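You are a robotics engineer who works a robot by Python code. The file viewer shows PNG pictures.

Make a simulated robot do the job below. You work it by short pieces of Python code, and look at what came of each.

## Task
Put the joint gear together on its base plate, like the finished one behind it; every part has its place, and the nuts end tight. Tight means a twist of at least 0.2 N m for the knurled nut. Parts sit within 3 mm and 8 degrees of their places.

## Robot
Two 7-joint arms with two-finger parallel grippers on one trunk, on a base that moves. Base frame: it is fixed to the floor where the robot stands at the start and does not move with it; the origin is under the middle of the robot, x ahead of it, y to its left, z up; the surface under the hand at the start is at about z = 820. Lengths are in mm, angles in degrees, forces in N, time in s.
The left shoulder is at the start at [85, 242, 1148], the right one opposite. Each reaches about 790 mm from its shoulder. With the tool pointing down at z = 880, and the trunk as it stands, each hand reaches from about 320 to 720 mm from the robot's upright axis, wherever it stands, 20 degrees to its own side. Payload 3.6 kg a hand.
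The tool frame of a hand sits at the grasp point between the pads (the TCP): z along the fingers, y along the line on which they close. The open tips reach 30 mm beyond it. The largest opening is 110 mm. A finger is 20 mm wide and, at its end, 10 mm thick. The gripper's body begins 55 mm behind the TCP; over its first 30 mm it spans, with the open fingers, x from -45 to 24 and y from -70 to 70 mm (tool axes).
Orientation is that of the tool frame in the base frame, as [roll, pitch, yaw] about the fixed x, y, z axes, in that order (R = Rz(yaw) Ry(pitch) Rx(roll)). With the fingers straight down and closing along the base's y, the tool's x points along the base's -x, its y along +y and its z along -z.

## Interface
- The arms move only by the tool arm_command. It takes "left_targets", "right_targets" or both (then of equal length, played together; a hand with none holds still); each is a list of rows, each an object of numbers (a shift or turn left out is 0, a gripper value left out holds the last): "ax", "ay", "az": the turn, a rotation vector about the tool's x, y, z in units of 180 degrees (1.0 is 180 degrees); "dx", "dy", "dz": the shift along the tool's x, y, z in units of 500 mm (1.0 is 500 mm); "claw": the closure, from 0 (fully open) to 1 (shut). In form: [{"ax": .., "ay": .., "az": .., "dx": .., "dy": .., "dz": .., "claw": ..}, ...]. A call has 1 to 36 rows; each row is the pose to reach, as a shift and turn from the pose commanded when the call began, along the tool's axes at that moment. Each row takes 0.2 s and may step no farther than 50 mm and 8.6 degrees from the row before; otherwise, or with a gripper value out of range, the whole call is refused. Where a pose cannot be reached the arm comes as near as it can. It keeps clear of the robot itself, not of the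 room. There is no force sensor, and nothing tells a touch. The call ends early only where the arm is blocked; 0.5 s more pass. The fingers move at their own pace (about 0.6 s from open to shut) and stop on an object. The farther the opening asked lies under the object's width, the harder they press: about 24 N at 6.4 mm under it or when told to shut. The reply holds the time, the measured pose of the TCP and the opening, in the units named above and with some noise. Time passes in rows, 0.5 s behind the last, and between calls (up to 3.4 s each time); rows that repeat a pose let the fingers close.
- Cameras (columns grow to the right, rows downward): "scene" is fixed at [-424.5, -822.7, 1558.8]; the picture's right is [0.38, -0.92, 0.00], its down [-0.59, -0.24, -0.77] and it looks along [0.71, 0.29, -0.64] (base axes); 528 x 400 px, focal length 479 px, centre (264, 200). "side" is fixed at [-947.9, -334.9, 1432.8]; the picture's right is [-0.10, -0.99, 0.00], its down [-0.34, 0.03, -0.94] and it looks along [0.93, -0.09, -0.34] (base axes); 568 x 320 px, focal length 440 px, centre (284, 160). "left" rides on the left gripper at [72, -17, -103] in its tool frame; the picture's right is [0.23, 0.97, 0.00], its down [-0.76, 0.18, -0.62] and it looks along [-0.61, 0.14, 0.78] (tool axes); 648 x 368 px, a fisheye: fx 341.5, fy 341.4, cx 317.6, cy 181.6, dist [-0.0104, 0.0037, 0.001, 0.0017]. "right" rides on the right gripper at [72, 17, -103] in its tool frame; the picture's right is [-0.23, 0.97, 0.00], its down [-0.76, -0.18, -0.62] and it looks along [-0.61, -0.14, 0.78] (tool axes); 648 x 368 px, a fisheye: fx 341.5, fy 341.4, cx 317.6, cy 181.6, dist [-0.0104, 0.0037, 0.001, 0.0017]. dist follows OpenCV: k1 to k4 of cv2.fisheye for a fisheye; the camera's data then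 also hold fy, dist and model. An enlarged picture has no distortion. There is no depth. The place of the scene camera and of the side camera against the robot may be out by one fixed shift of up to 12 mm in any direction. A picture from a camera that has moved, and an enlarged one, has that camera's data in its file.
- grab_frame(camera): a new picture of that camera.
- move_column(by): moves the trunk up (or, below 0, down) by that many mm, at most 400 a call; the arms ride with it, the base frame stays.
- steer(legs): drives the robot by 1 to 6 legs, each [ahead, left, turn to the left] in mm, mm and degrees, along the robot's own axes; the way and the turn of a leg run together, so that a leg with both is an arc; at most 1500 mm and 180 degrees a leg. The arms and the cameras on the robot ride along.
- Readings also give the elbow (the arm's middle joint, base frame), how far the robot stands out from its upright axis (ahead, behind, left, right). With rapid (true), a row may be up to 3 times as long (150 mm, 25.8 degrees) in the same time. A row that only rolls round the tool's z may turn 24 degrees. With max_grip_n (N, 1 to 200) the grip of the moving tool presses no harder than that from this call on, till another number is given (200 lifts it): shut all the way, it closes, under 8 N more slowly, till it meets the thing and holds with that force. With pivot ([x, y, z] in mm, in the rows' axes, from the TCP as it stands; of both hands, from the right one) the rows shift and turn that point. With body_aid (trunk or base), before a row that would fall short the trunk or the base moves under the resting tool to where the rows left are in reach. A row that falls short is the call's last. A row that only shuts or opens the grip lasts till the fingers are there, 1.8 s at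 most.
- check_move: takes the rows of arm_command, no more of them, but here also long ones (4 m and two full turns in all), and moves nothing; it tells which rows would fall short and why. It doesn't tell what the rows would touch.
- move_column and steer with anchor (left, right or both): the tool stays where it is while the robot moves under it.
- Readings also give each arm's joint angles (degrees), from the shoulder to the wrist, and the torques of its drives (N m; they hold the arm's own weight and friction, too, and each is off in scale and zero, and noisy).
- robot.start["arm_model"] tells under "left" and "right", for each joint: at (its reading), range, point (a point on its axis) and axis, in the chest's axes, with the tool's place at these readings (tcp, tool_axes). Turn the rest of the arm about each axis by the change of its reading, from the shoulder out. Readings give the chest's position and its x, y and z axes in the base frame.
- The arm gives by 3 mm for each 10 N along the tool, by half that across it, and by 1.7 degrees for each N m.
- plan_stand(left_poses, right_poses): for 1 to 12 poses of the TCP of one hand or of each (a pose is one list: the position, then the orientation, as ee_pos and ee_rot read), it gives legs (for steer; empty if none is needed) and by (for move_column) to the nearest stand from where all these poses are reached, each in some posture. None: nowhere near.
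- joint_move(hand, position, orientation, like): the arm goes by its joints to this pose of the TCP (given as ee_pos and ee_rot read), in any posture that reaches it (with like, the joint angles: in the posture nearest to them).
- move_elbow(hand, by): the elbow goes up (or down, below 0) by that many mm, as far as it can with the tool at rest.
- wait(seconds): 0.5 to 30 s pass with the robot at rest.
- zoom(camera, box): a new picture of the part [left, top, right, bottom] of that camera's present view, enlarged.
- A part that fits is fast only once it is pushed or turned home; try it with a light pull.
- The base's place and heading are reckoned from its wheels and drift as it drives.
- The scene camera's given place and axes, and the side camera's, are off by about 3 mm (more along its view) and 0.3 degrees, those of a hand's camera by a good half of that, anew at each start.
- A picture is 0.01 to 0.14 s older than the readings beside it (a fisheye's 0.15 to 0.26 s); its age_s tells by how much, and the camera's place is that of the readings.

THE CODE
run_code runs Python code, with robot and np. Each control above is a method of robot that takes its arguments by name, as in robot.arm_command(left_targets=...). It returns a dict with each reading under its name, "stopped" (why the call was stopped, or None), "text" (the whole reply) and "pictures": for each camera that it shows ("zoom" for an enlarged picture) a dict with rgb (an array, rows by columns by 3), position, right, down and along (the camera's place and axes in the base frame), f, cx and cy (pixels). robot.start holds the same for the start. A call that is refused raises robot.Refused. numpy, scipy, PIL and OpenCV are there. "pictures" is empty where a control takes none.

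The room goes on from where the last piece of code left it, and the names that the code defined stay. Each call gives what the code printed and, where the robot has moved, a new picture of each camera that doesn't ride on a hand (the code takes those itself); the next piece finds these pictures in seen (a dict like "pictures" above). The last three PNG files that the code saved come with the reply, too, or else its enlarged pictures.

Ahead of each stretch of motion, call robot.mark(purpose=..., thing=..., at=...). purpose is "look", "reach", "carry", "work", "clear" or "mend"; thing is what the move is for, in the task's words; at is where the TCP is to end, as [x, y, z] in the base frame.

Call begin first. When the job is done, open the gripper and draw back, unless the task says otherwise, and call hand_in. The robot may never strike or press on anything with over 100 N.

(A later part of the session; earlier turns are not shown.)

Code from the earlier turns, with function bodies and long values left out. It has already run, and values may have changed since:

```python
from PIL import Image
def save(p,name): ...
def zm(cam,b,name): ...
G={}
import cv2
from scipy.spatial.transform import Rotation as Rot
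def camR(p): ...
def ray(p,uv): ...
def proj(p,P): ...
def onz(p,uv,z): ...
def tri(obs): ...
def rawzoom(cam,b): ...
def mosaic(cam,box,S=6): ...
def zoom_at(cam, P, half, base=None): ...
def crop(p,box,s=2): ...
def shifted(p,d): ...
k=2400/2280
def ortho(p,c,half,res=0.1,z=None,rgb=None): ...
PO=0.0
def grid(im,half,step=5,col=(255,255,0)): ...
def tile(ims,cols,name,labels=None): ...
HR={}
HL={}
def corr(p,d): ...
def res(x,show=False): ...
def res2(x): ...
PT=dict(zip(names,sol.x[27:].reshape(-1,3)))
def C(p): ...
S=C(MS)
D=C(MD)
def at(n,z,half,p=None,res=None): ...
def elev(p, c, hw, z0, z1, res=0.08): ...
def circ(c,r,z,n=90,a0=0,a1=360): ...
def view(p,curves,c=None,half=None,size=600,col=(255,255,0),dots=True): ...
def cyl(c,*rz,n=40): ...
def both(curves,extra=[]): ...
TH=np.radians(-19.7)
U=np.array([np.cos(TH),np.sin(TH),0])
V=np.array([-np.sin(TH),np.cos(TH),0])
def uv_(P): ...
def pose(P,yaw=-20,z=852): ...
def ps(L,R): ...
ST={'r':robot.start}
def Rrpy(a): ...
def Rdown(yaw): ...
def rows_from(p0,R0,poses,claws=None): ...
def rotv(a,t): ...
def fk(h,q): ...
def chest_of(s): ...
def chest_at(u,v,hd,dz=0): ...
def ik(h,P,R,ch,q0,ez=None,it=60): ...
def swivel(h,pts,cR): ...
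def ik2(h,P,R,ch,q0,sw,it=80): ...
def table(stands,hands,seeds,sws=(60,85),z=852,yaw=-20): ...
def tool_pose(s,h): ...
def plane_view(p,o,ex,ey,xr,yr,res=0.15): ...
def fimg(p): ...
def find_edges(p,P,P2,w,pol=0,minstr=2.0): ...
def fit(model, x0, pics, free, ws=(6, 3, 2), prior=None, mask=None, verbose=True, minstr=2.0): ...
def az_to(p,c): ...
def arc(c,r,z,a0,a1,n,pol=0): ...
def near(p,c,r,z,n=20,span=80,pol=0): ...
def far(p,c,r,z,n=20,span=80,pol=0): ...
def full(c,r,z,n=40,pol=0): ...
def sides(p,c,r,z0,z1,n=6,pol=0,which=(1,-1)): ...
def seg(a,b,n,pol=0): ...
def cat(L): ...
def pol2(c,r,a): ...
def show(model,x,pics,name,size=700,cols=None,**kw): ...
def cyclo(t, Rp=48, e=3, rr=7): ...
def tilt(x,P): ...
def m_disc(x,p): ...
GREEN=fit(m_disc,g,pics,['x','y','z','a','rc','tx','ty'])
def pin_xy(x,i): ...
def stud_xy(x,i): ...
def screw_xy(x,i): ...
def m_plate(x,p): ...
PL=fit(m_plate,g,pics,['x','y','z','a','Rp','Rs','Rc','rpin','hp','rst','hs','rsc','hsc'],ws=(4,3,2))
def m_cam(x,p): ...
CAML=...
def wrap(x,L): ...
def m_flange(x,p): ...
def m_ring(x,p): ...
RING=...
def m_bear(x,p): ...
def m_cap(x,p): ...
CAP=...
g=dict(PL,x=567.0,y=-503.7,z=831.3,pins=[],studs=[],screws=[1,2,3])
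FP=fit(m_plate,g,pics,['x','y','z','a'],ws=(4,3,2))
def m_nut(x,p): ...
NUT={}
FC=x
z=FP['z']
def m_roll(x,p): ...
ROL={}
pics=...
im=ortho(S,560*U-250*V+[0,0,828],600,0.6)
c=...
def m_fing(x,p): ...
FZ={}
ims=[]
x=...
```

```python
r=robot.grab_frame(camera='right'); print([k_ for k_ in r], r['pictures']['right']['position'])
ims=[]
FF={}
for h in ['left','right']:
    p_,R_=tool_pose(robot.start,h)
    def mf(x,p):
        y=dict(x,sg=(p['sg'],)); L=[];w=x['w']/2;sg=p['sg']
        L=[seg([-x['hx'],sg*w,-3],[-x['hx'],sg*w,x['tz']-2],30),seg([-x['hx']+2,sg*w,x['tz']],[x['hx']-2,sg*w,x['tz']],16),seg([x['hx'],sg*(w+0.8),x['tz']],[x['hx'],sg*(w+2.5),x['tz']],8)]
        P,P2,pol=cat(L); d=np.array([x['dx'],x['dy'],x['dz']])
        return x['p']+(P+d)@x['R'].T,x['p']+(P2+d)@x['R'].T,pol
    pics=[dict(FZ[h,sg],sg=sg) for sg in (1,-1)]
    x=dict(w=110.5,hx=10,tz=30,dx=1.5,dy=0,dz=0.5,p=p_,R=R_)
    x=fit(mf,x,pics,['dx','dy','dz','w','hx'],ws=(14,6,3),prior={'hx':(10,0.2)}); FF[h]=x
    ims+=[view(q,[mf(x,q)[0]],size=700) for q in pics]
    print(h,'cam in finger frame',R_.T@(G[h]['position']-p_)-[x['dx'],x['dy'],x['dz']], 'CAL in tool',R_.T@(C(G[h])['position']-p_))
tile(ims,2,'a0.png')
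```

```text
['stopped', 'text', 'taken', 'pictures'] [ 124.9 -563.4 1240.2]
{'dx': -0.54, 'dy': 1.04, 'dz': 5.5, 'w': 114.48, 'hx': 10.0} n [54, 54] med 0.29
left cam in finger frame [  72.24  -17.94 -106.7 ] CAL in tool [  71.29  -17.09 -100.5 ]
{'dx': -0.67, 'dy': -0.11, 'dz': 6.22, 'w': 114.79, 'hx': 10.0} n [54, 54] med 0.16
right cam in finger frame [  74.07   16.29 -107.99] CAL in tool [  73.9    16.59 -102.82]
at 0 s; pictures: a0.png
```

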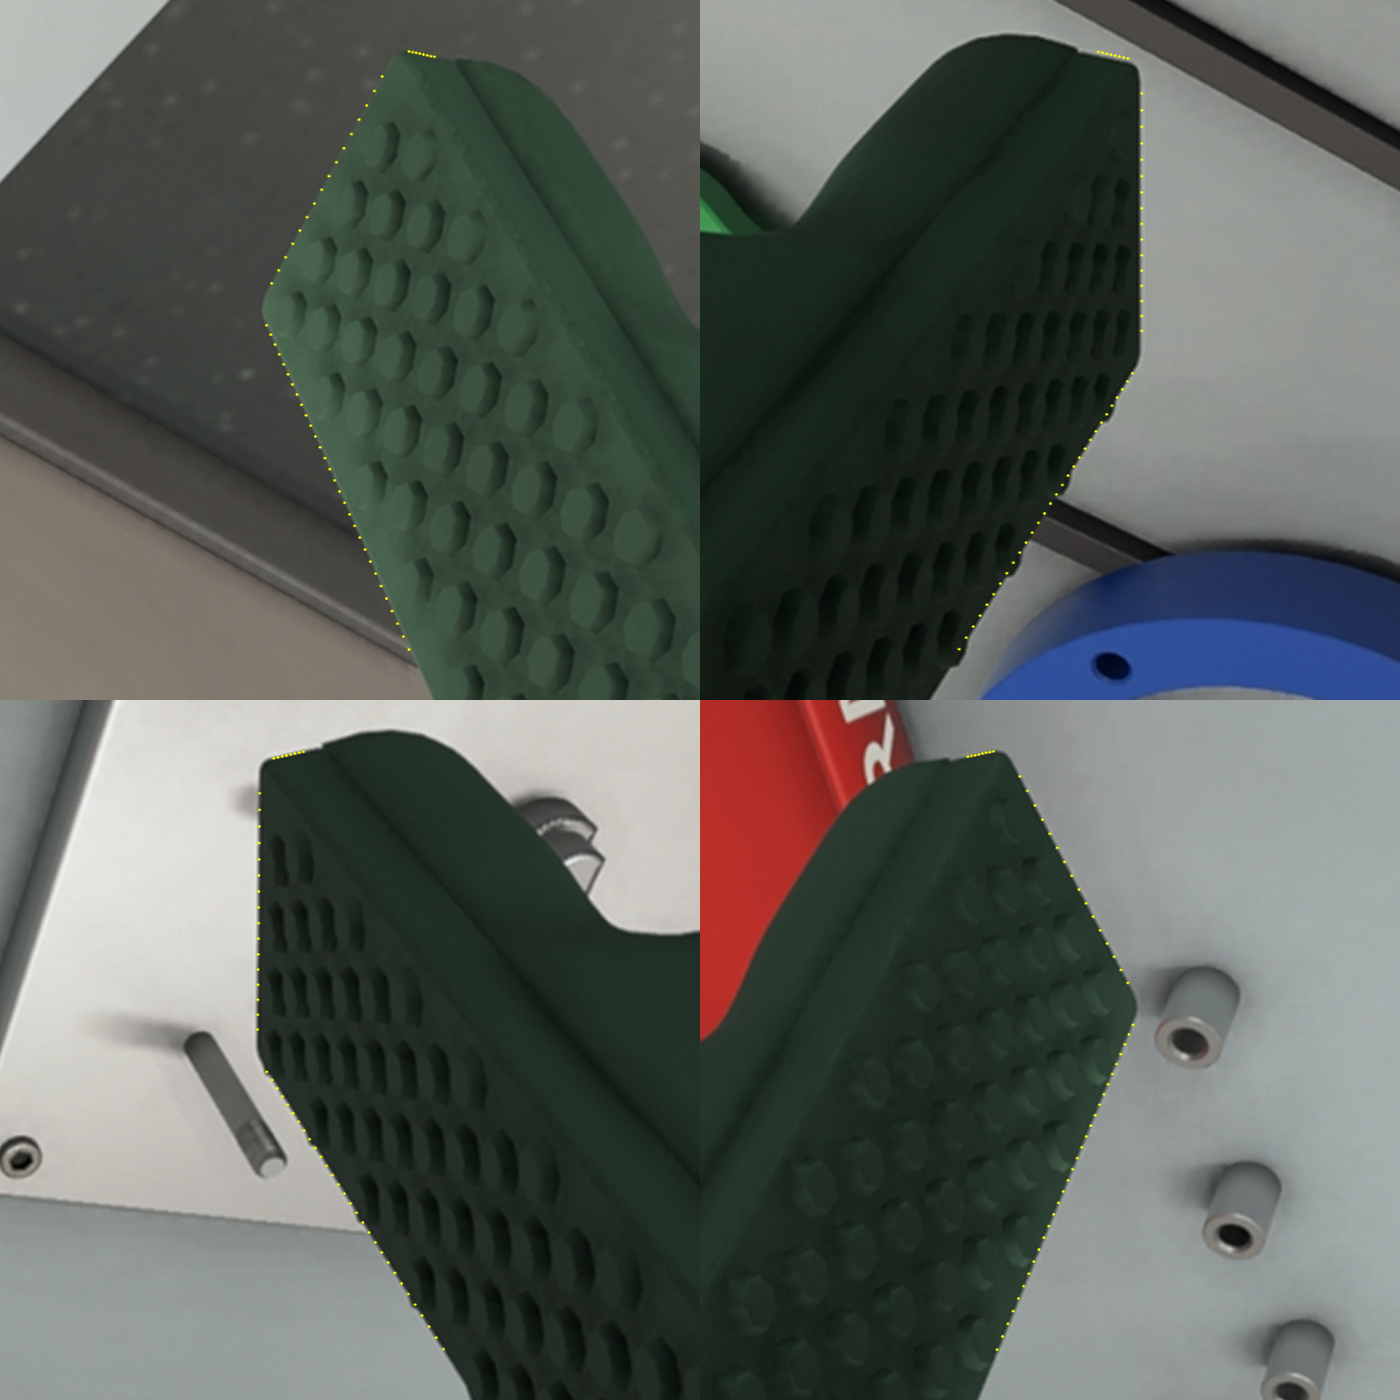

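```python
def leg_to(s,u,v,hd):
    x,y,h=s['robot x, y, heading']; tgt=u*U+v*V; th=np.radians(np.degrees(TH)+hd-h); h=np.radians(h)
    d=np.array([[np.cos(h),np.sin(h)],[-np.sin(h),np.cos(h)]])@(tgt[:2]-[x,y])
    M=np.eye(2) if abs(th)<1e-6 else np.array([[np.sin(th),-(1-np.cos(th))],[1-np.cos(th),np.sin(th)]])/th
    a=np.linalg.solve(M,d); return [float(a[0]),float(a[1]),float(np.degrees(th))]
leg=leg_to(robot.start,-5,-275,0); print(leg)
robot.mark(purpose='reach',thing='large eccentric cam',at=[129.4,-634.6,851])
r=robot.steer(legs=[leg]); ST['r']=r; print(r['text'])
```

```text
[-54.48287470128828, -269.69891666324236, -19.4]
clock: 2.5
left_ee_pos: [231.6, -373.5, 1162.2]
left_ee_rot: [-180.0, -0.1, 160.7]
left_gripper_width: 109.9
left_joint angles: [143.3, 12.5, -95.3, 104.1, 163.8, -102.8, 119.8]
left_joint torques: [7.47, 3.18, 4.33, -5.21, -0.05, 0.09, 0.07]
left_elbow: [291.2, -91.8, 1361.3]
right_ee_pos: [-100.1, -865.0, 1138.9]
right_ee_rot: [-180.0, 0.0, 160.8]
right_gripper_width: 109.8
right_joint angles: [119.1, 15.7, 64.3, 108.2, 19.8, 128.8, 3.1]
right_joint torques: [9.1, -4.43, -7.16, -1.34, -0.07, -0.15, 0.18]
right_elbow: [128.6, -701.2, 1255.1]
trunk travel left (down, up): [-265.0, 498.0]
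robot x, y, heading: [-96.5, -255.2, -19.1]
stands out: [432.0, 327.0, 333.0, 649.0]
chest position: [-34.2, -273.1, 1151.3]
chest axes: [[0.9285, -0.3239, -0.1814], [0.3292, 0.9443, -0.0008], [0.1715, -0.059, 0.9834]]
at 2 s; pictures: scene, side
```

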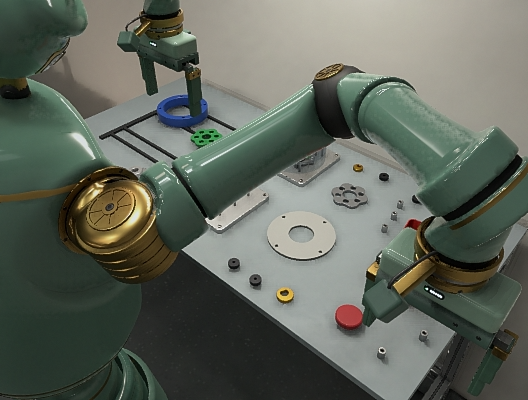

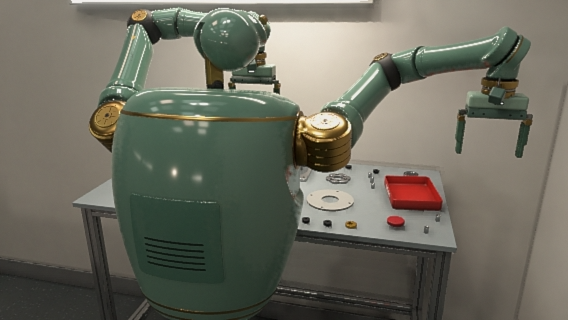

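```python
def grab(h):
    p=robot.grab_frame(camera=h)['pictures'][h]; p['cam']=h; G[h]=p; return p
for h in ['left','right']:
    p=grab(h); p_,R_=tool_pose(ST['r'],h); print(h,R_.T@(p['position']-p_),Rot.from_matrix(camR(p)@R_).as_euler('xyz',degrees=True), Rot.from_matrix(camR(robot.start['pictures'].get(h,FZ[h,1]))@tool_pose(robot.start,h)[1]).as_euler('xyz',degrees=True))
save(G['left'],'a0.png')
PL.update(Rp=48,Rs=66,Rc=104.65)
q=C(zoom_at('left',[PL['x'],PL['y'],840],115)); print(q['f'])
x=fit(m_plate,dict(PL),[q],['x','y','z','a'],ws=(10,6,3,2)); x=fit(m_plate,dict(x,tx=0,ty=0),[q],['x','y','z','a','tx','ty'],ws=(3,2))
show(m_plate,x,[q],'a1.png',900)
```

```text
left [  71.69  -16.04 -100.88] [ 10.31  37.35 -73.24] [ 10.26  37.21 -73.36]
right [  72.25   15.61 -102.5 ] [ -10.27   37.31 -106.64] [ -10.39   37.29 -106.64]
1151.1
{'x': 340.18, 'y': -390.03, 'z': 842.0, 'a': -18.56} n [278] med 1.28
{'x': 341.19, 'y': -389.84, 'z': 840.16, 'a': -18.63, 'tx': 0.35, 'ty': -0.89} n [274] med 0.99
at 2 s; pictures: a0.png, a1.png
```

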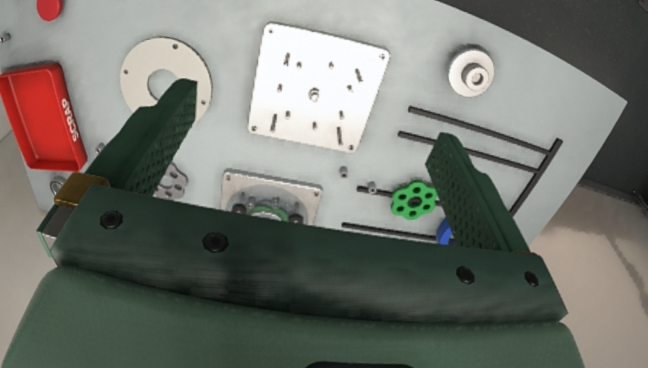

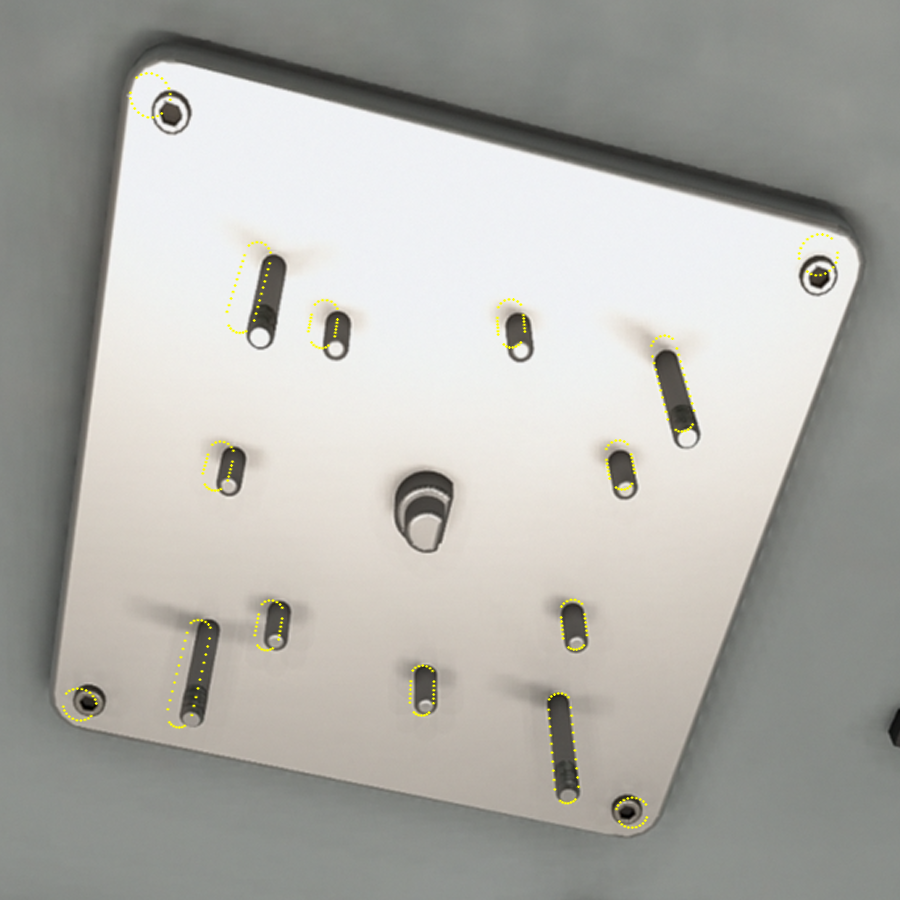

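```python
def grads(p,sig):
    key='_g%g'%sig
    if key not in p:
        im=fimg(p); gx=cv2.Sobel(im,cv2.CV_32F,1,0)/8; gy=cv2.Sobel(im,cv2.CV_32F,0,1)/8
        J=[(gx*gx).sum(2),(gx*gy).sum(2),(gy*gy).sum(2)]; m=np.sqrt(J[0]+J[2])+1e-6; sc_=np.minimum(m,12)/m**2
        p[key]=np.dstack([cv2.GaussianBlur(j*sc_,(0,0),sig) for j in J])
    return p[key]
def coarse(model,x,pics,rng=8,step=0.5,angs=(0,),zs=(0,),sig=2,mask=None):
    g=np.arange(-rng,rng+1e-6,step); DX,DY=[a.ravel() for a in np.meshgrid(g,g)]; best=(-1,)
    for da in angs:
      for dz in zs:
        y=dict(x); y['z']=x['z']+dz
        if 'a' in x: y['a']=x['a']+da
        sc_=0
        for p in pics:
            P,P2,_=model(y,p)
            if mask is not None: m=mask(p,P); P=P[m];P2=P2[m]
            a=proj(p,P); t=proj(p,P2)-a; t/=np.linalg.norm(t,axis=1)[:,None]; n=np.c_[t[:,1],-t[:,0]]
            Q=P[None]+np.c_[DX,DY,0*DX][:,None]; uv=(proj(p,Q.reshape(-1,3))-PO).reshape(len(DX),-1,2).astype(np.float32)
            J=cv2.remap(grads(p,sig),uv[...,0],uv[...,1],cv2.INTER_LINEAR)
            sc_=sc_+(J[...,0]*n[:,0]**2+2*J[...,1]*n[:,0]*n[:,1]+J[...,2]*n[:,1]**2).sum(1)
        i=sc_.argmax()
        if sc_[i]>best[0]: best=(sc_[i],dict(y,x=x['x']+DX[i],y=x['y']+DY[i]))
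    return best[1]
x=coarse(m_plate,PL,[q],10,0.5,angs=(-1,0,1))
x=fit(m_plate,x,[q],['x','y','z','a'],ws=(4,3,2)); x2=fit(m_plate,dict(x,tx=0,ty=0),[q],['x','y','z','a','tx','ty'],ws=(3,2))
show(m_plate,x,[q],'a1.png',900)
PLA=x
```

```text
{'x': 347.5, 'y': -388.92, 'z': 829.76, 'a': -19.59} n [398] med 0.2
{'x': 347.32, 'y': -388.95, 'z': 830.13, 'a': -19.65, 'tx': -0.29, 'ty': 0.37} n [398] med 0.14
at 2 s; pictures: a1.png
```

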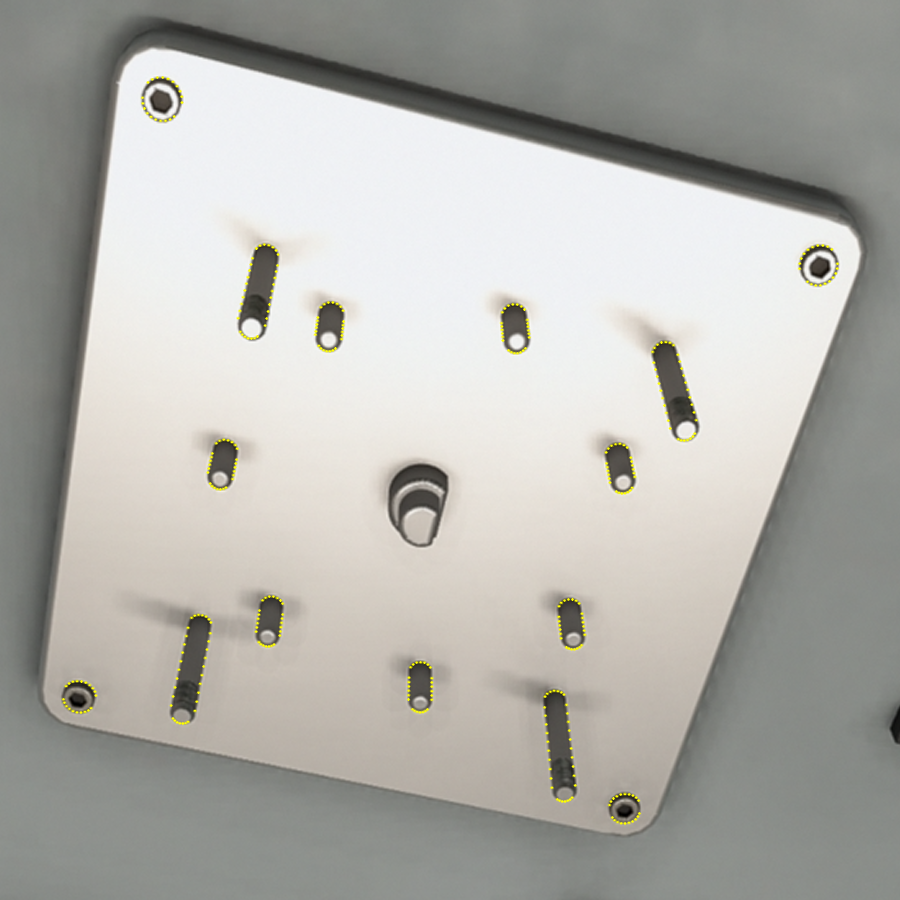

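```python
OFF=np.array([4.8,2.3,0]); s=ST['r']; ch=chest_of(s); q0=np.array(s['right_joint angles'])
def Ry(psi): return Rdown(np.degrees(TH)+psi)
Pc=np.array([CAML['x'],CAML['y'],0])+OFF
np.set_printoptions(precision=0)
for seed,psi in [([96,65,-115,140,-140,91,-60],-60),([96,65,-115,140,91,-91,60],40)]:
  for z in (1000,):
    q1,e,el=ik2('right',Pc+[0,0,z],Ry(psi),ch,seed,85); print('goal',q1,e,uv_(el),el[2])
    for t in np.linspace(0,1,9):
        p,R,pts,_=fk('right',q0+(q1-q0)*t); p=ch[0]+ch[1]@p; e_=ch[0]+ch[1]@pts[3]; w_=ch[0]+ch[1]@pts[5]
        print(round(t,2),'tcp',uv_(p),round(p[2]),'elbow',uv_(e_),round(e_[2]),'wrist',uv_(w_),round(w_[2]),'tool z',(ch[1]@R)[2,2].round(2))
np.set_printoptions(precision=2)
p0,R0_=tool_pose(s,'right')
for P in [Pc+[0,0,900],np.array([347,-389,900])]:
    print(robot.check_move(right_targets=rows_from(p0,R0_,[(P,Ry(-30))]))['text'])
```

```text
goal [ 130.   73. -112.  139. -114.  106.  -89.] 5.231029615891229e-05 [ 192. -799.] 1196.619769398299
0.0 tcp [ 196. -847.] 1139 elbow [ 356. -617.] 1254 wrist [ 196. -847.] 1329 tool z -1.0
0.12 tcp [  76. -794.] 1225 elbow [ 338. -647.] 1264 wrist [ 130. -789.] 1407 tool z -0.96
0.25 tcp [  16. -684.] 1292 elbow [ 320. -673.] 1270 wrist [ 103. -706.] 1459 tool z -0.88
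0.38 tcp [  29. -562.] 1323 elbow [ 302. -696.] 1271 wrist [ 117. -619.] 1481 tool z -0.83
0.5 tcp [ 100. -467.] 1312 elbow [ 284. -717.] 1267 wrist [ 164. -550.] 1470 tool z -0.83
0.62 tcp [ 197. -425.] 1263 elbow [ 265. -739.] 1257 wrist [ 229. -510.] 1430 tool z -0.88
0.75 tcp [ 284. -438.] 1185 elbow [ 244. -761.] 1241 wrist [ 290. -502.] 1364 tool z -0.94
0.88 tcp [ 335. -488.] 1094 elbow [ 220. -781.] 1221 wrist [ 331. -520.] 1281 tool z -0.99
1.0 tcp [ 339. -550.] 1000 elbow [ 192. -799.] 1197 wrist [ 339. -550.] 1190 tool z -1.0
goal [ 130.   73. -112.  139.  134. -106.   59.] 4.3241120614981254e-05 [ 192. -799.] 1196.617394867081
0.0 tcp [ 196. -847.] 1139 elbow [ 356. -617.] 1254 wrist [ 196. -847.] 1329 tool z -1.0
0.12 tcp [  55. -869.] 1252 elbow [ 338. -647.] 1264 wrist [ 130. -789.] 1407 tool z -0.82
0.25 tcp [ -52. -799.] 1402 elbow [ 320. -672.] 1270 wrist [ 103. -706.] 1459 tool z -0.3
0.38 tcp [ -63. -638.] 1538 elbow [ 302. -696.] 1271 wrist [ 117. -619.] 1481 tool z 0.3
0.5 tcp [  51. -451.] 1587 elbow [ 284. -717.] 1267 wrist [ 165. -550.] 1470 tool z 0.61
0.62 tcp [ 237. -337.] 1507 elbow [ 265. -739.] 1257 wrist [ 229. -510.] 1430 tool z 0.41
0.75 tcp [ 385. -342.] 1327 elbow [ 245. -761.] 1241 wrist [ 290. -502.] 1364 tool z -0.19
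0.88 tcp [ 415. -436.] 1133 elbow [ 220. -781.] 1221 wrist [ 331. -520.] 1281 tool z -0.78
1.0 tcp [ 339. -550.] 1000 elbow [ 192. -799.] 1197 wrist [ 339. -550.] 1190 tool z -1.0
right hand would fall short: row 1 (row 1: joint 2, 3 at its end (1 is at the shoulder); short by 45.0 mm and 3.0 degrees; another posture of the arm reaches the last pose; with body_aid the robot looks for a place from which the rows are in reach)
right hand would fall short: row 1 (row 1: joint 1, 2 at its end (1 is at the shoulder); short by 406.0 mm and 17.0 degrees; another posture of the arm reaches the last pose; with body_aid the robot looks for a place from which the rows are in reach)
at 2 s; pictures: scene, side
```

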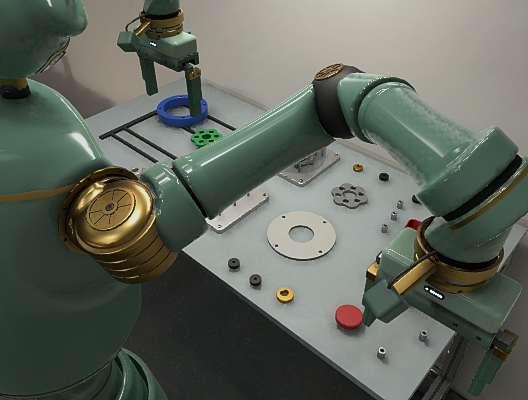

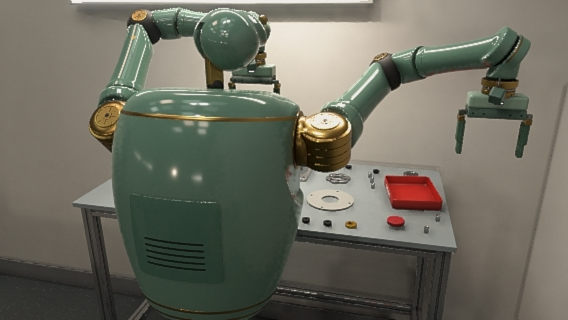

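```python
P=Pc+[0,0,925]; R=Ry(-60)
q1,e,el=ik2('right',P,R,ch,[96,65,-115,140,-140,91,-60],80); print(q1,e)
def rpy(R): return [float(a) for a in Rot.from_matrix(R).as_euler('xyz',degrees=True)]
try:
    r=robot.joint_move(hand='right',position=[float(a) for a in P],orientation=rpy(R),like=[float(a) for a in q1]); ST['r']=r; print(r['text'])
    CMD={'right':(P.copy(),R.copy()),'left':tool_pose(r,'left')}
except robot.Refused as e: print('refused',e)
```

```text
[ 119.59   71.98 -119.09  139.44 -122.56   93.9   -81.31] 1.5098355373864129e-05
clock: 8.7
left_ee_pos: [231.8, -373.7, 1161.2]
left_ee_rot: [-180.0, -0.1, 160.7]
left_gripper_width: 109.9
left_joint angles: [142.8, 12.5, -95.5, 104.3, 163.3, -102.4, 119.7]
left_joint torques: [7.79, 3.24, 3.98, -5.67, 0.0, -0.01, 0.08]
left_elbow: [294.4, -88.0, 1357.9]
right_ee_pos: [133.7, -631.1, 924.2]
right_ee_rot: [-180.0, 0.1, 100.4]
right_gripper_width: 109.8
right_joint angles: [112.9, 72.4, -112.6, 139.6, -124.9, 96.4, -82.0]
right_joint torques: [9.18, -2.97, 4.82, 1.17, -0.18, -0.01, 0.2]
right_elbow: [-78.6, -823.2, 1168.5]
trunk travel left (down, up): [-265.0, 498.0]
robot x, y, heading: [-96.4, -255.0, -19.1]
stands out: [408.0, 327.0, 333.0, 597.0]
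chest position: [-35.0, -274.0, 1153.8]
chest axes: [[0.9291, -0.3237, -0.1787], [0.329, 0.9443, 0.0001], [0.1687, -0.0589, 0.9839]]
at 9 s; pictures: scene, side
```

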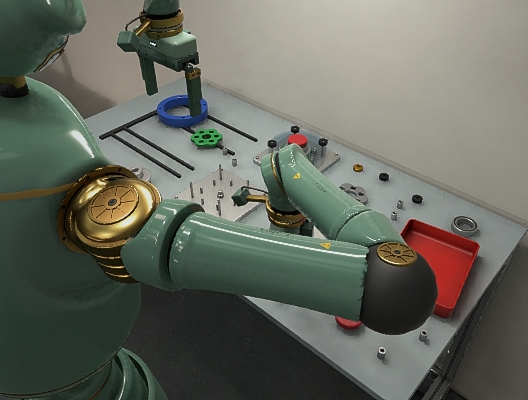

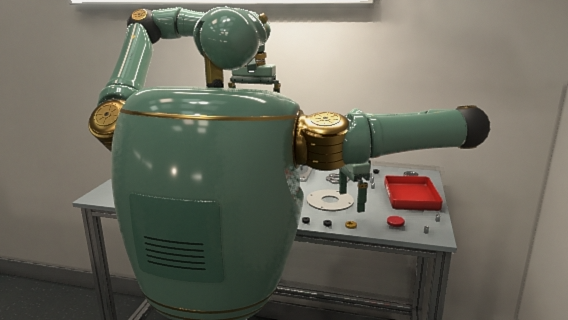

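```python
HE={'right':dict(t=np.array([71.6,15.75,-103.4]),R=Rrpy([-10.33,37.30,-106.64]),tg=np.array([72.8,15.9,-102.1]),Rg=Rrpy([-10.33,37.30,-106.64])),
    'left':dict(t=np.array([69.9,-17.35,-102.2]),R=Rrpy([10.29,37.28,-73.30]),tg=np.array([71.7,-16.5,-101.0]),Rg=Rrpy([10.29,37.28,-73.30]))}
def orth(R): U_,_,Vt=np.linalg.svd(R); return U_@Vt
def H(p):
    h=p['cam']; e=HE[h]; Rt=orth(camR(p)).T@e['Rg']; pt=np.array(p['position'])-Rt@e['tg']
    q={k_:v for k_,v in p.items() if k_ not in()}; q['position']=pt+Rt@e['t']; q['right'],q['down'],q['along']=e['R']@Rt.T; q['tp']=pt; q['tR']=Rt; return q
LOG=[]
def look(h):
    p=grab(h); q=H(p); p_,R_=tool_pose(ST['r'],h)
    LOG.append(dict(h=h,cam=p['position'],camR=camR(p),p=p_,R=R_,cmd=(CMD[h][0].copy(),CMD[h][1].copy())))
    print('cam-tool minus cmd',q['tp']-CMD[h][0],np.degrees(Rot.from_matrix(q['tR']@CMD[h][1].T).as_rotvec()),' reading minus cmd',p_-CMD[h][0],np.degrees(Rot.from_matrix(R_@CMD[h][1].T).as_rotvec()))
    return q
def zh(h,P,half): return H(zoom_at(h,P,half))
q=look('right'); save(q,'a0.png')
x=dict(CAML,x=Pc[0],y=Pc[1]); z=zh('right',[x['x'],x['y'],824],28)
x=coarse(m_cam,x,[z],6,0.3)
x=fit(m_cam,x,[z],['x','y','z','a'],ws=(12,6,3)); x=fit(m_cam,x,[z],['x','y','z','a','e','rh','df','h'],ws=(5,3)); show(m_cam,x,[z],'a1.png',900); X=x
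```

```text
cam-tool minus cmd [ 0.95 -0.48 -0.22] [-0.22 -0.09  0.16]  reading minus cmd [-0.49  1.18 -0.8 ] [-0.1  -0.02  0.1 ]
{'x': 134.82, 'y': -636.65, 'z': 828.07, 'a': 41.42} n [108] med 0.38
{'x': 134.82, 'y': -636.68, 'z': 828.01, 'a': 45.79, 'e': 3.93, 'rh': 8.56, 'df': 5.48, 'h': 8.47} n [114] med 0.19
at 9 s; pictures: a0.png, a1.png
```

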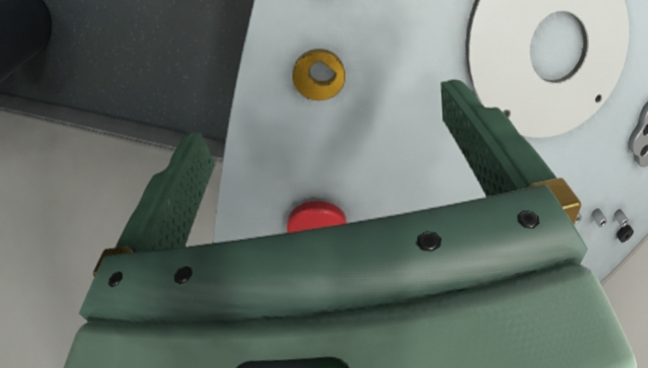

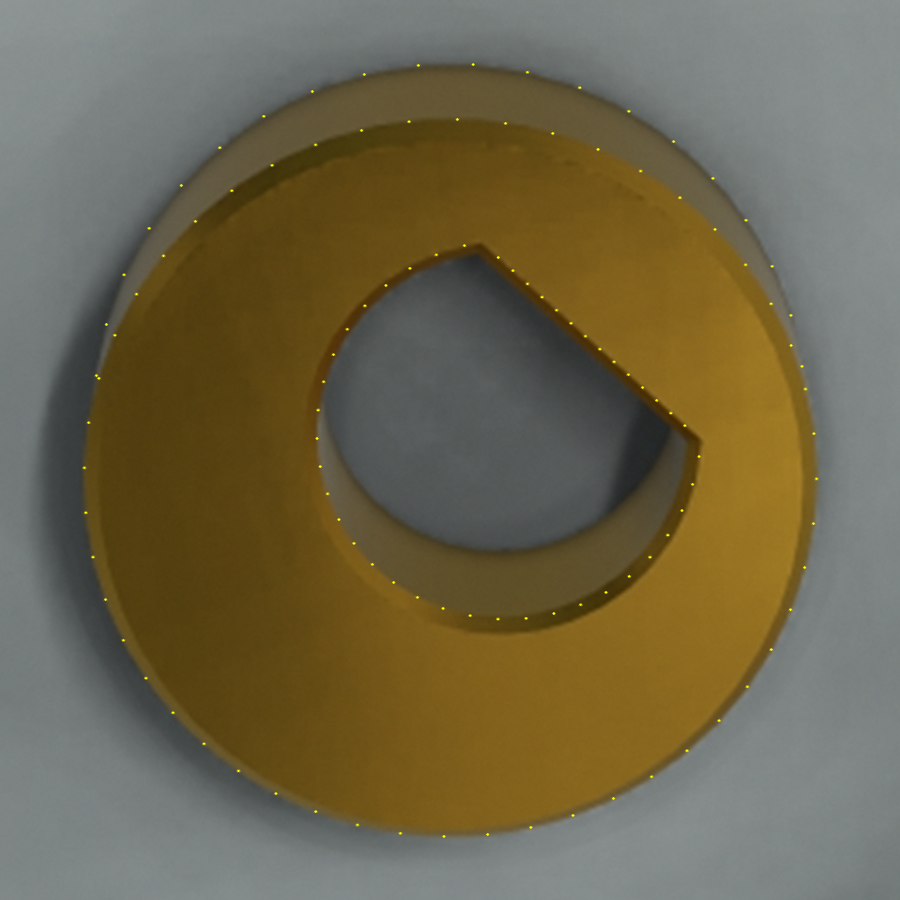

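```python
def dshape(h,a,rh,df,z,n=30,nf=14):
    hf=np.degrees(np.arccos(np.clip(df/rh,-1,1))); m=pol2(h,df,a); s_=rh*np.sin(np.radians(hf))*0.85
    return [arc(h,rh,z,a+hf+5,a+355-hf,n),seg([*pol2(m,s_,a-90),z],[*pol2(m,s_,a+90),z],nf)]
def m_cam(x,p):
    c=np.array([x['x'],x['y']]); z=x['z']; a=x['a']; h=pol2(c,x['e'],a); ch=x['ch']
    L=[full(c,x['r'],z-ch,60),near(p,c,x['r'],z-x['h']+ch,24,70),far(p,c,x['r']-ch,z,20,80)]+dshape(h,a,x['rh']+ch,x['df']+ch,z,40,24)
    L+=[far(p,h,x['rh'],z-ch,12,45)] if x.get('inner',0) else []
    return wrap(x,L)
x=dict(X,ch=0.65,rh=8.2,df=5.0,e=3.5,z=828.3,h=8.8,r=16.5,inner=1)
x=fit(m_cam,x,[z],['x','y','z','a','e','rh','df','h','ch'],ws=(4,3,2)); show(m_cam,x,[z],'a1.png',900); X=x
from scipy.interpolate import PchipInterpolator
def psi_of(R): return np.degrees(np.arctan2(-R[1,0],-R[0,0])-TH)
def claw_of(w): return float(np.clip(1-w/110,0,1))
WID={'left':110,'right':110}
def unwrap(a,ref): return (a-ref+180)%360-180+ref
def path(h,pts,psi=None,w=None,wspan=(0.1,0.8),aspan=(0.1,0.85),vmax=46,acc=22,vend=9,rad=30,R1=None,amax=8.2):
    """rounded path through pts; the turn (to psi, unwrapped by the caller) and the opening run on the way"""
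    p0,R0=CMD[h]; pts=[p0]+[np.array(p,float) for p in pts]; P=[pts[0]]
    for i in range(1,len(pts)-1):
        a,b,c=pts[i-1:i+2]; la,lc=np.linalg.norm(b-a),np.linalg.norm(c-b)
        ra=min(rad,la*(0.5 if i>1 else 0.6)); rc_=min(rad,lc*(0.5 if i<len(pts)-2 else 0.6))
        A=b+(a-b)/la*ra; B=b+(c-b)/lc*rc_
        for t in np.linspace(0,1,12): P.append((1-t)**2*A+2*t*(1-t)*b+t*t*B)
    P.append(pts[-1]); P=np.array(P); s=np.r_[0,np.cumsum(np.linalg.norm(np.diff(P,axis=0),axis=1))+1e-6*np.arange(1,len(P))]; L=s[-1]
    ps0=PSI[h]; psi=ps0 if psi is None else psi; R1=Ry(psi) if R1 is None else R1
    dps=psi-ps0; Rres=Rot.from_matrix(R1@(rotv([0,0,1],np.radians(dps))@R0).T).as_rotvec()
    def fr(u,sp): t=np.clip((u-sp[0])/(sp[1]-sp[0]),0,1); return 0.6*t+0.4*t*t*(3-2*t)
    g=np.linspace(0,L,600); da=np.abs(np.gradient(fr(g/L,aspan),g))*(abs(dps)+np.degrees(np.linalg.norm(Rres)))
    v=np.minimum.reduce([np.full(600,vmax),np.sqrt(12**2+2*acc*g),np.sqrt(vend**2+2*acc*0.6*(L-g)),amax/np.maximum(da,1e-9)])
    t=np.r_[0,np.cumsum(np.diff(g)/(0.5*(v[1:]+v[:-1])))]; n=max(1,int(np.ceil(t[-1]))); sg=np.interp(np.linspace(0,t[-1],n+1)[1:],t,g)
    poses=[];claws=[]
    for a in sg:
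        f=fr(a/L,aspan); poses.append((np.array([np.interp(a,s,P[:,k_]) for k_ in range(3)]),Rot.from_rotvec(Rres*f).as_matrix()@rotv([0,0,1],np.radians(dps*f))@R0))
        claws.append(None if w is None or a/L<wspan[0] else claw_of(w))
    return dict(poses=poses,claws=claws,psi=psi,w=w)
def hold(h,w,n=1,after=None):
    last=CMD[h] if after is None else after['poses'][-1]
    return dict(poses=[last]*n,claws=[None if w is None else claw_of(w)]*n,psi=PSI[h] if after is None else after['psi'],w=w)
def join(*ps):
    ws=[p['w'] for p in ps if p['w'] is not None]
    return dict(poses=sum([p['poses'] for p in ps],[]),claws=sum([p['claws'] for p in ps],[]),psi=ps[-1]['psi'],w=ws[-1] if ws else None)
def then(h,a,f):
    old=(CMD[h],PSI[h]); CMD[h]=a['poses'][-1]; PSI[h]=a['psi']
    try: b=f()
    finally: CMD[h],PSI[h]=old
    return join(a,b)
def _args(plans):
    n=max(len(p['poses']) for p in plans.values()); kw={}
    for h,p in plans.items():
        m=n-len(p['poses']); kw[h+'_targets']=rows_from(*CMD[h],p['poses']+[p['poses'][-1]]*m,p['claws']+[None]*m)
    return kw,n
def chk(**plans):
    kw,n=_args(plans); r=robot.check_move(**kw); print(n,'rows:',r['text']); return 'every row is in reach' in r['text']
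def go(check=True,opts={},**plans):
    kw,n=_args(plans)
    if check and not chk(**plans): raise RuntimeError('not in reach')
    r=robot.arm_command(**kw,**opts); ST['r']=r
    for h,p in plans.items():
        CMD[h]=p['poses'][-1]; PSI[h]=p['psi']
        if p['w'] is not None: WID[h]=p['w']
        p_,R_=tool_pose(r,h); print(h,'t',r['clock'],'err',p_-CMD[h][0],np.degrees(Rot.from_matrix(R_@CMD[h][1].T).as_rotvec()),'w',r[h+'_gripper_width'],'q',np.round(r[h+'_joint angles']),'tq',r[h+'_joint torques'],'elbow z',r[h+'_elbow'][2])
    if r['stopped']: print('STOPPED',r['stopped'],r['text'])
    return r
PSI={'right':-60.,'left':psi_of(CMD['left'][1])}; print(PSI)
# predicted look of the next move
tgt=np.array([X['x'],X['y'],X['z']-X['h']+2.0+30])+(CMD['right'][0]-q['tp']); print(tgt)
pl=path('right',[[tgt[0],tgt[1],tgt[2]+35],tgt],w=46,wspan=(0,1)); print([p[0] for p in pl['poses']],pl['claws']); chk(right=pl)
```

```text
{'x': 134.82, 'y': -636.89, 'z': 827.67, 'a': 45.92, 'e': 3.47, 'rh': 8.26, 'df': 5.02, 'h': 8.98, 'ch': 0.6} n [173] med 0.13
{'right': -60.0, 'left': np.float64(0.4000000000000006)}
[ 133.86 -636.41  850.92]
[array([ 134.05, -634.02,  908.5 ]), array([ 133.89, -636.01,  882.1 ]), array([ 133.86, -636.41,  862.31]), array([ 133.86, -636.41,  850.92])] [0.5818181818181818, 0.5818181818181818, 0.5818181818181818, 0.5818181818181818]
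4 rows: every row is in reach
at 9 s; pictures: scene, side, a1.png
```

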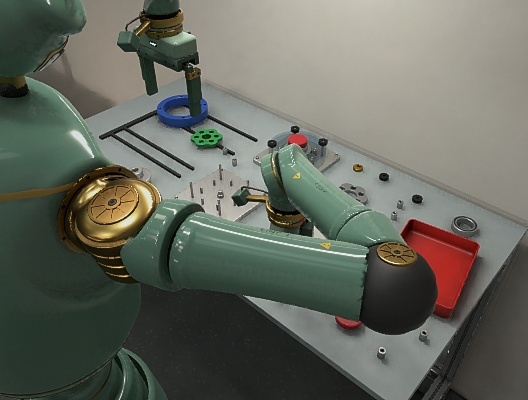

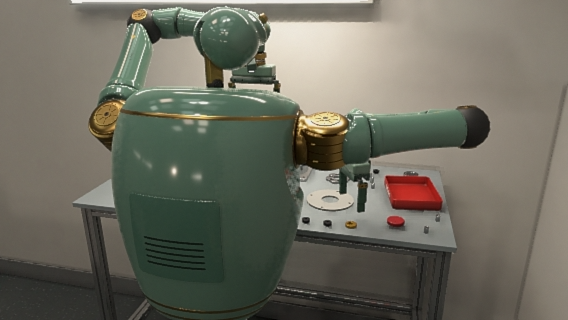

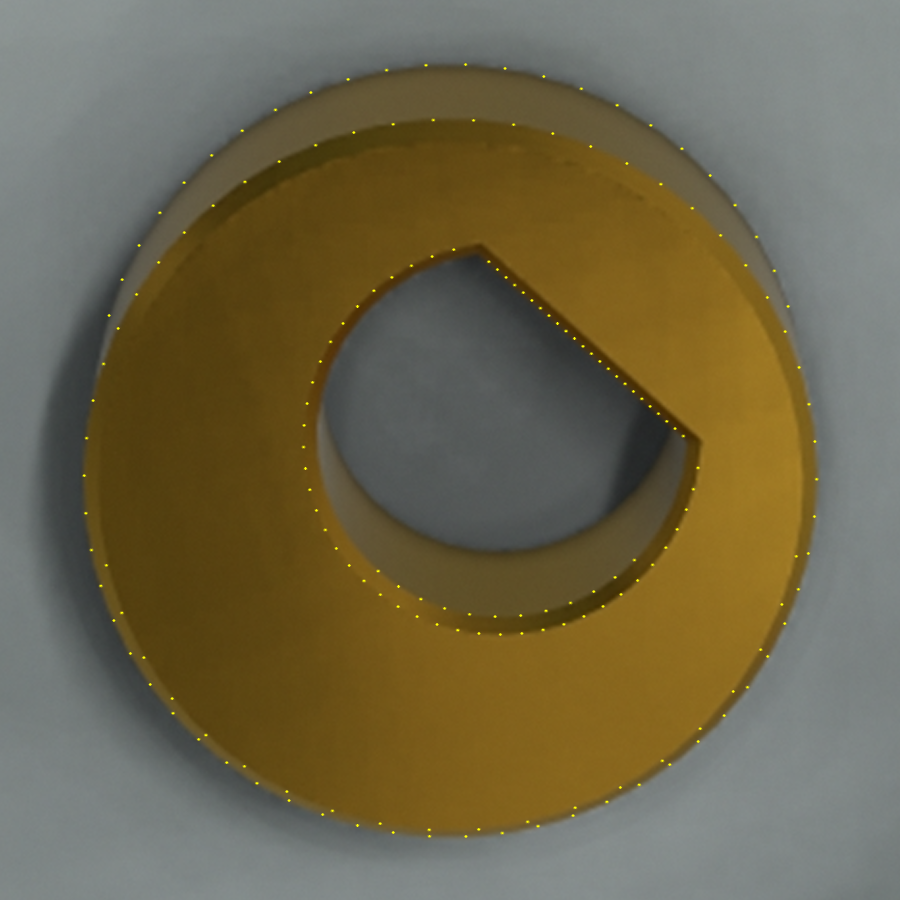

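```python
CAML.update(X,df=5.6,e=3.5,rh=8.25,h=9,ch=0.6,r=16.5)
robot.mark(purpose='reach',thing='large eccentric cam',at=[float(a) for a in tgt])
r=go(right=pl)
q=look('right'); z=zh('right',[X['x'],X['y'],826],42)
x=coarse(m_cam,CAML,[z],3,0.2); x=fit(m_cam,x,[z],['x','y','z','a'],ws=(6,4,2)); X=x
def intool(x,q): return q['tR'].T@(np.array([x['x'],x['y'],x['z']])-q['tp'])
print('cam top centre in tool',intool(x,z))
def mf2(x,p):
    L=[];w=x['w']/2
    for sg in (1,-1):
        L+=[seg([x['hx'],sg*(w+0.8),x['tz']],[x['hx'],sg*(w+2.5),x['tz']],8),seg([-x['hx']+2,sg*w,x['tz']],[x['hx']-2,sg*w,x['tz']],16),seg([-x['hx'],sg*w,5],[-x['hx'],sg*w,x['tz']-2],20)]
    P,P2,pol=cat(L); d=np.array([x['dx'],x['dy'],x['dz']])
    return p['tp']+(P+d)@p['tR'].T,p['tp']+(P2+d)@p['tR'].T,pol
f=dict(w=r['right_gripper_width']+0.8,hx=9.67,tz=30,dx=0,dy=0,dz=0)
f=fit(mf2,f,[z],['dx','dy','w'],ws=(8,4,3))
tile([view(z,[m_cam(x,z)[0],mf2(f,z)[0]],size=900)],1,'a1.png')
```

```text
4 rows: every row is in reach
right t 10.1 err [-0.66  0.21  0.58] [-0.12  0.08  0.1 ] w 46.1 q [ 105.   70. -120.  135. -132.   84.  -76.] tq [9.76, -1.52, 4.62, 2.27, -0.14, -0.09, 0.15] elbow z 1146.4
cam-tool minus cmd [1.42 0.13 0.78] [-0.23  0.02  0.11]  reading minus cmd [-0.66  0.21  0.58] [-0.12  0.08  0.1 ]
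{'x': 134.18, 'y': -634.93, 'z': 828.19, 'a': 39.41} n [163] med 0.44
cam top centre in tool [ 1.62 -0.81 23.5 ]
{'dx': 0.12, 'dy': -0.1, 'w': 46.93} n [88] med 0.3
at 10 s; pictures: scene, side, a1.png
```

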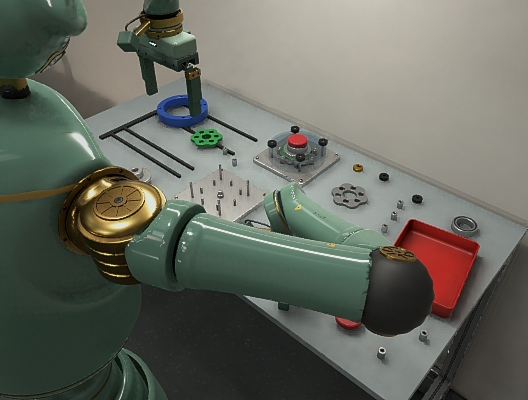

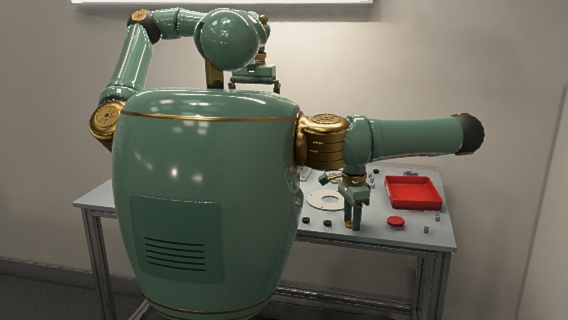

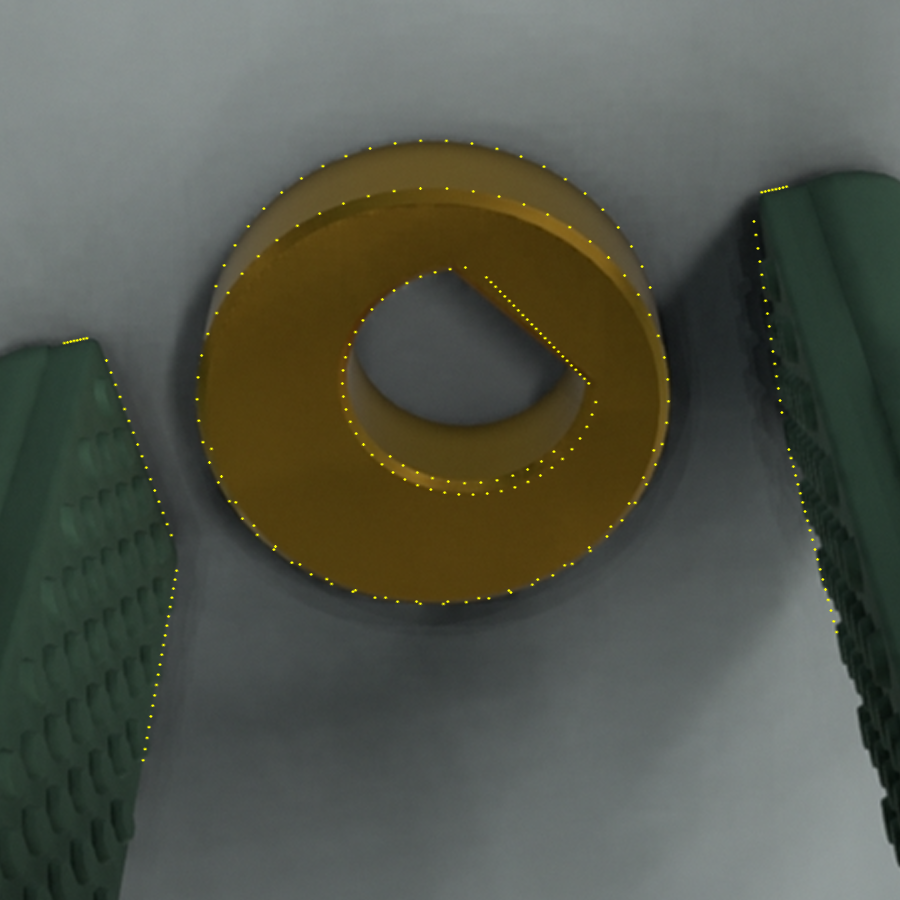

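```python
def m_cam(x,p):
    c=np.array([x['x'],x['y']]); z=x['z']; a=x['a']; h=pol2(c,x['e'],a); ch=x['ch']
    L=[full(c,x['r'],z-ch,60),near(p,c,x['r'],z-x['h']+ch,24,70)]+dshape(h,a,x['rh'],x['df'],z-ch,40,30)
    return wrap(x,L)
x=fit(m_cam,dict(X,a=45.9),[z],['x','y','z','a','df'],ws=(4,3,2)); print(intool(x,z)); X=x
q=look('right'); z2=zh('right',[X['x'],X['y'],826],42)
x=fit(m_cam,x,[z2],['x','y','z','a'],ws=(4,3,2)); print(intool(x,z2),z2['age_s'])
tile([view(z2,[m_cam(x,z2)[0]],size=800)],1,'a1.png')
```

```text
{'x': 134.2, 'y': -634.82, 'z': 828.42, 'a': 45.83, 'df': 5.41} n [153] med 0.14
[ 1.72 -0.77 23.27]
cam-tool minus cmd [1.42 0.13 0.78] [-0.23  0.02  0.11]  reading minus cmd [-0.66  0.21  0.58] [-0.12  0.08  0.1 ]
{'x': 134.22, 'y': -634.82, 'z': 828.46, 'a': 45.82} n [154] med 0.16
[ 1.73 -0.76 23.23] 0.208
at 10 s; pictures: a1.png
```

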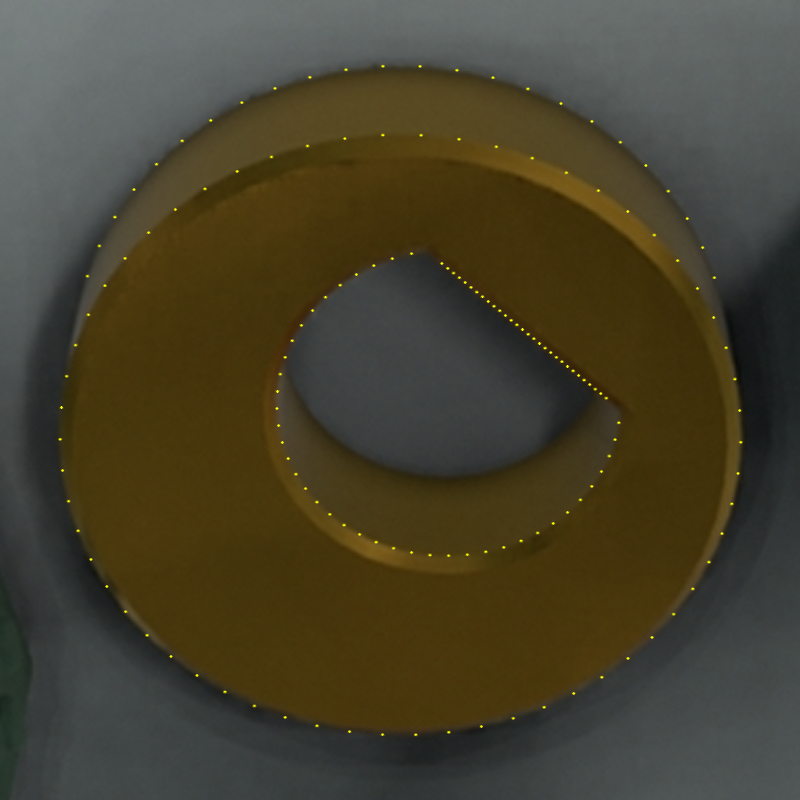

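```python
CAML.update(df=5.45)
def tb(u,v,z): return u*U+v*V+np.array([0,0,z])+OFF
def line(h,P,n=1,R=None,psi=None):
    p0,R0=CMD[h]; R=R0 if R is None else R; rv=Rot.from_matrix(R@R0.T).as_rotvec()
    return dict(poses=[(p0+(np.array(P)-p0)*t,Rot.from_rotvec(rv*t).as_matrix()@R0) for t in np.linspace(0,1,n+1)[1:]],claws=[None]*n,psi=PSI[h] if psi is None else psi,w=None)
h='right'; d=intool(x,z2); P=CMD[h][0]+CMD[h][1]@[d[0],d[1],0]
pl=line(h,P); pl=join(pl,hold(h,0,1,pl))
r=go(right=pl)
q=look('right'); z2=zh('right',q['tp']+q['tR']@[0,0,24],42)
x=coarse(m_cam,dict(x),[z2],3,0.2);x=fit(m_cam,x,[z2],['x','y','z','a'],ws=(4,3,2)); print(intool(x,z2)); X=x
robot.mark(purpose='carry',thing='large eccentric cam',at=[346,-393.5,863])
c=np.array([347,-390.5,0])-3.5*V
plr=path(h,[CMD[h][0]+[0,0,72],c+[0,0,926],c+[0,0,888]],psi=-60+70.4-x['a'],rad=35)
pll=path('left',[tb(520,-80,1060),tb(575,-30,965)],psi=0,w=28,rad=100)
plr=join(hold(h,None,1),plr)
print([np.r_[uv_(p[0]),p[0][2]].round() for p in plr['poses']]); print([np.r_[uv_(p[0]),p[0][2]].round() for p in pll['poses']])
chk(right=plr,left=pll)
```

```text
2 rows: every row is in reach
right t 11.4 err [ 0.39 -0.25 -0.62] [-0.12  0.08 -0.1 ] w 31.8 q [ 105.   70. -120.  136. -132.   84.  -75.] tq [9.17, -2.23, 4.57, 2.04, -0.11, -0.07, 0.18] elbow z 1142.0
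cam-tool minus cmd [ 0.94 -0.72 -0.23] [-0.22 -0.01  0.04]  reading minus cmd [ 0.39 -0.25 -0.62] [-0.12  0.08 -0.1 ]
{'x': 133.63, 'y': -635.12, 'z': 827.72, 'a': 45.89} n [153] med 0.15
[ 0.54 -0.03 22.96]
[array([ 339., -553.,  851.]), array([ 339., -553.,  873.]), array([ 341., -547.,  912.]), array([ 357., -509.,  923.]), array([ 373., -468.,  924.]), array([ 389., -427.,  924.]), array([ 406., -386.,  925.]), array([ 422., -345.,  925.]), array([ 439., -304.,  925.]), array([ 453., -268.,  923.]), array([ 458., -254.,  903.]), array([ 458., -254.,  888.])]
[array([ 358., -259., 1154.]), array([ 383., -231., 1140.]), array([ 410., -201., 1124.]), array([ 437., -171., 1109.]), array([ 465., -141., 1093.]), array([ 492., -112., 1075.]), array([ 518.,  -84., 1053.]), array([ 542.,  -60., 1026.]), array([560., -43., 997.]), array([572., -32., 976.]), array([579., -26., 965.])]
12 rows: every row is in reach
at 11 s; pictures: scene, side, 131_zoom.png
```

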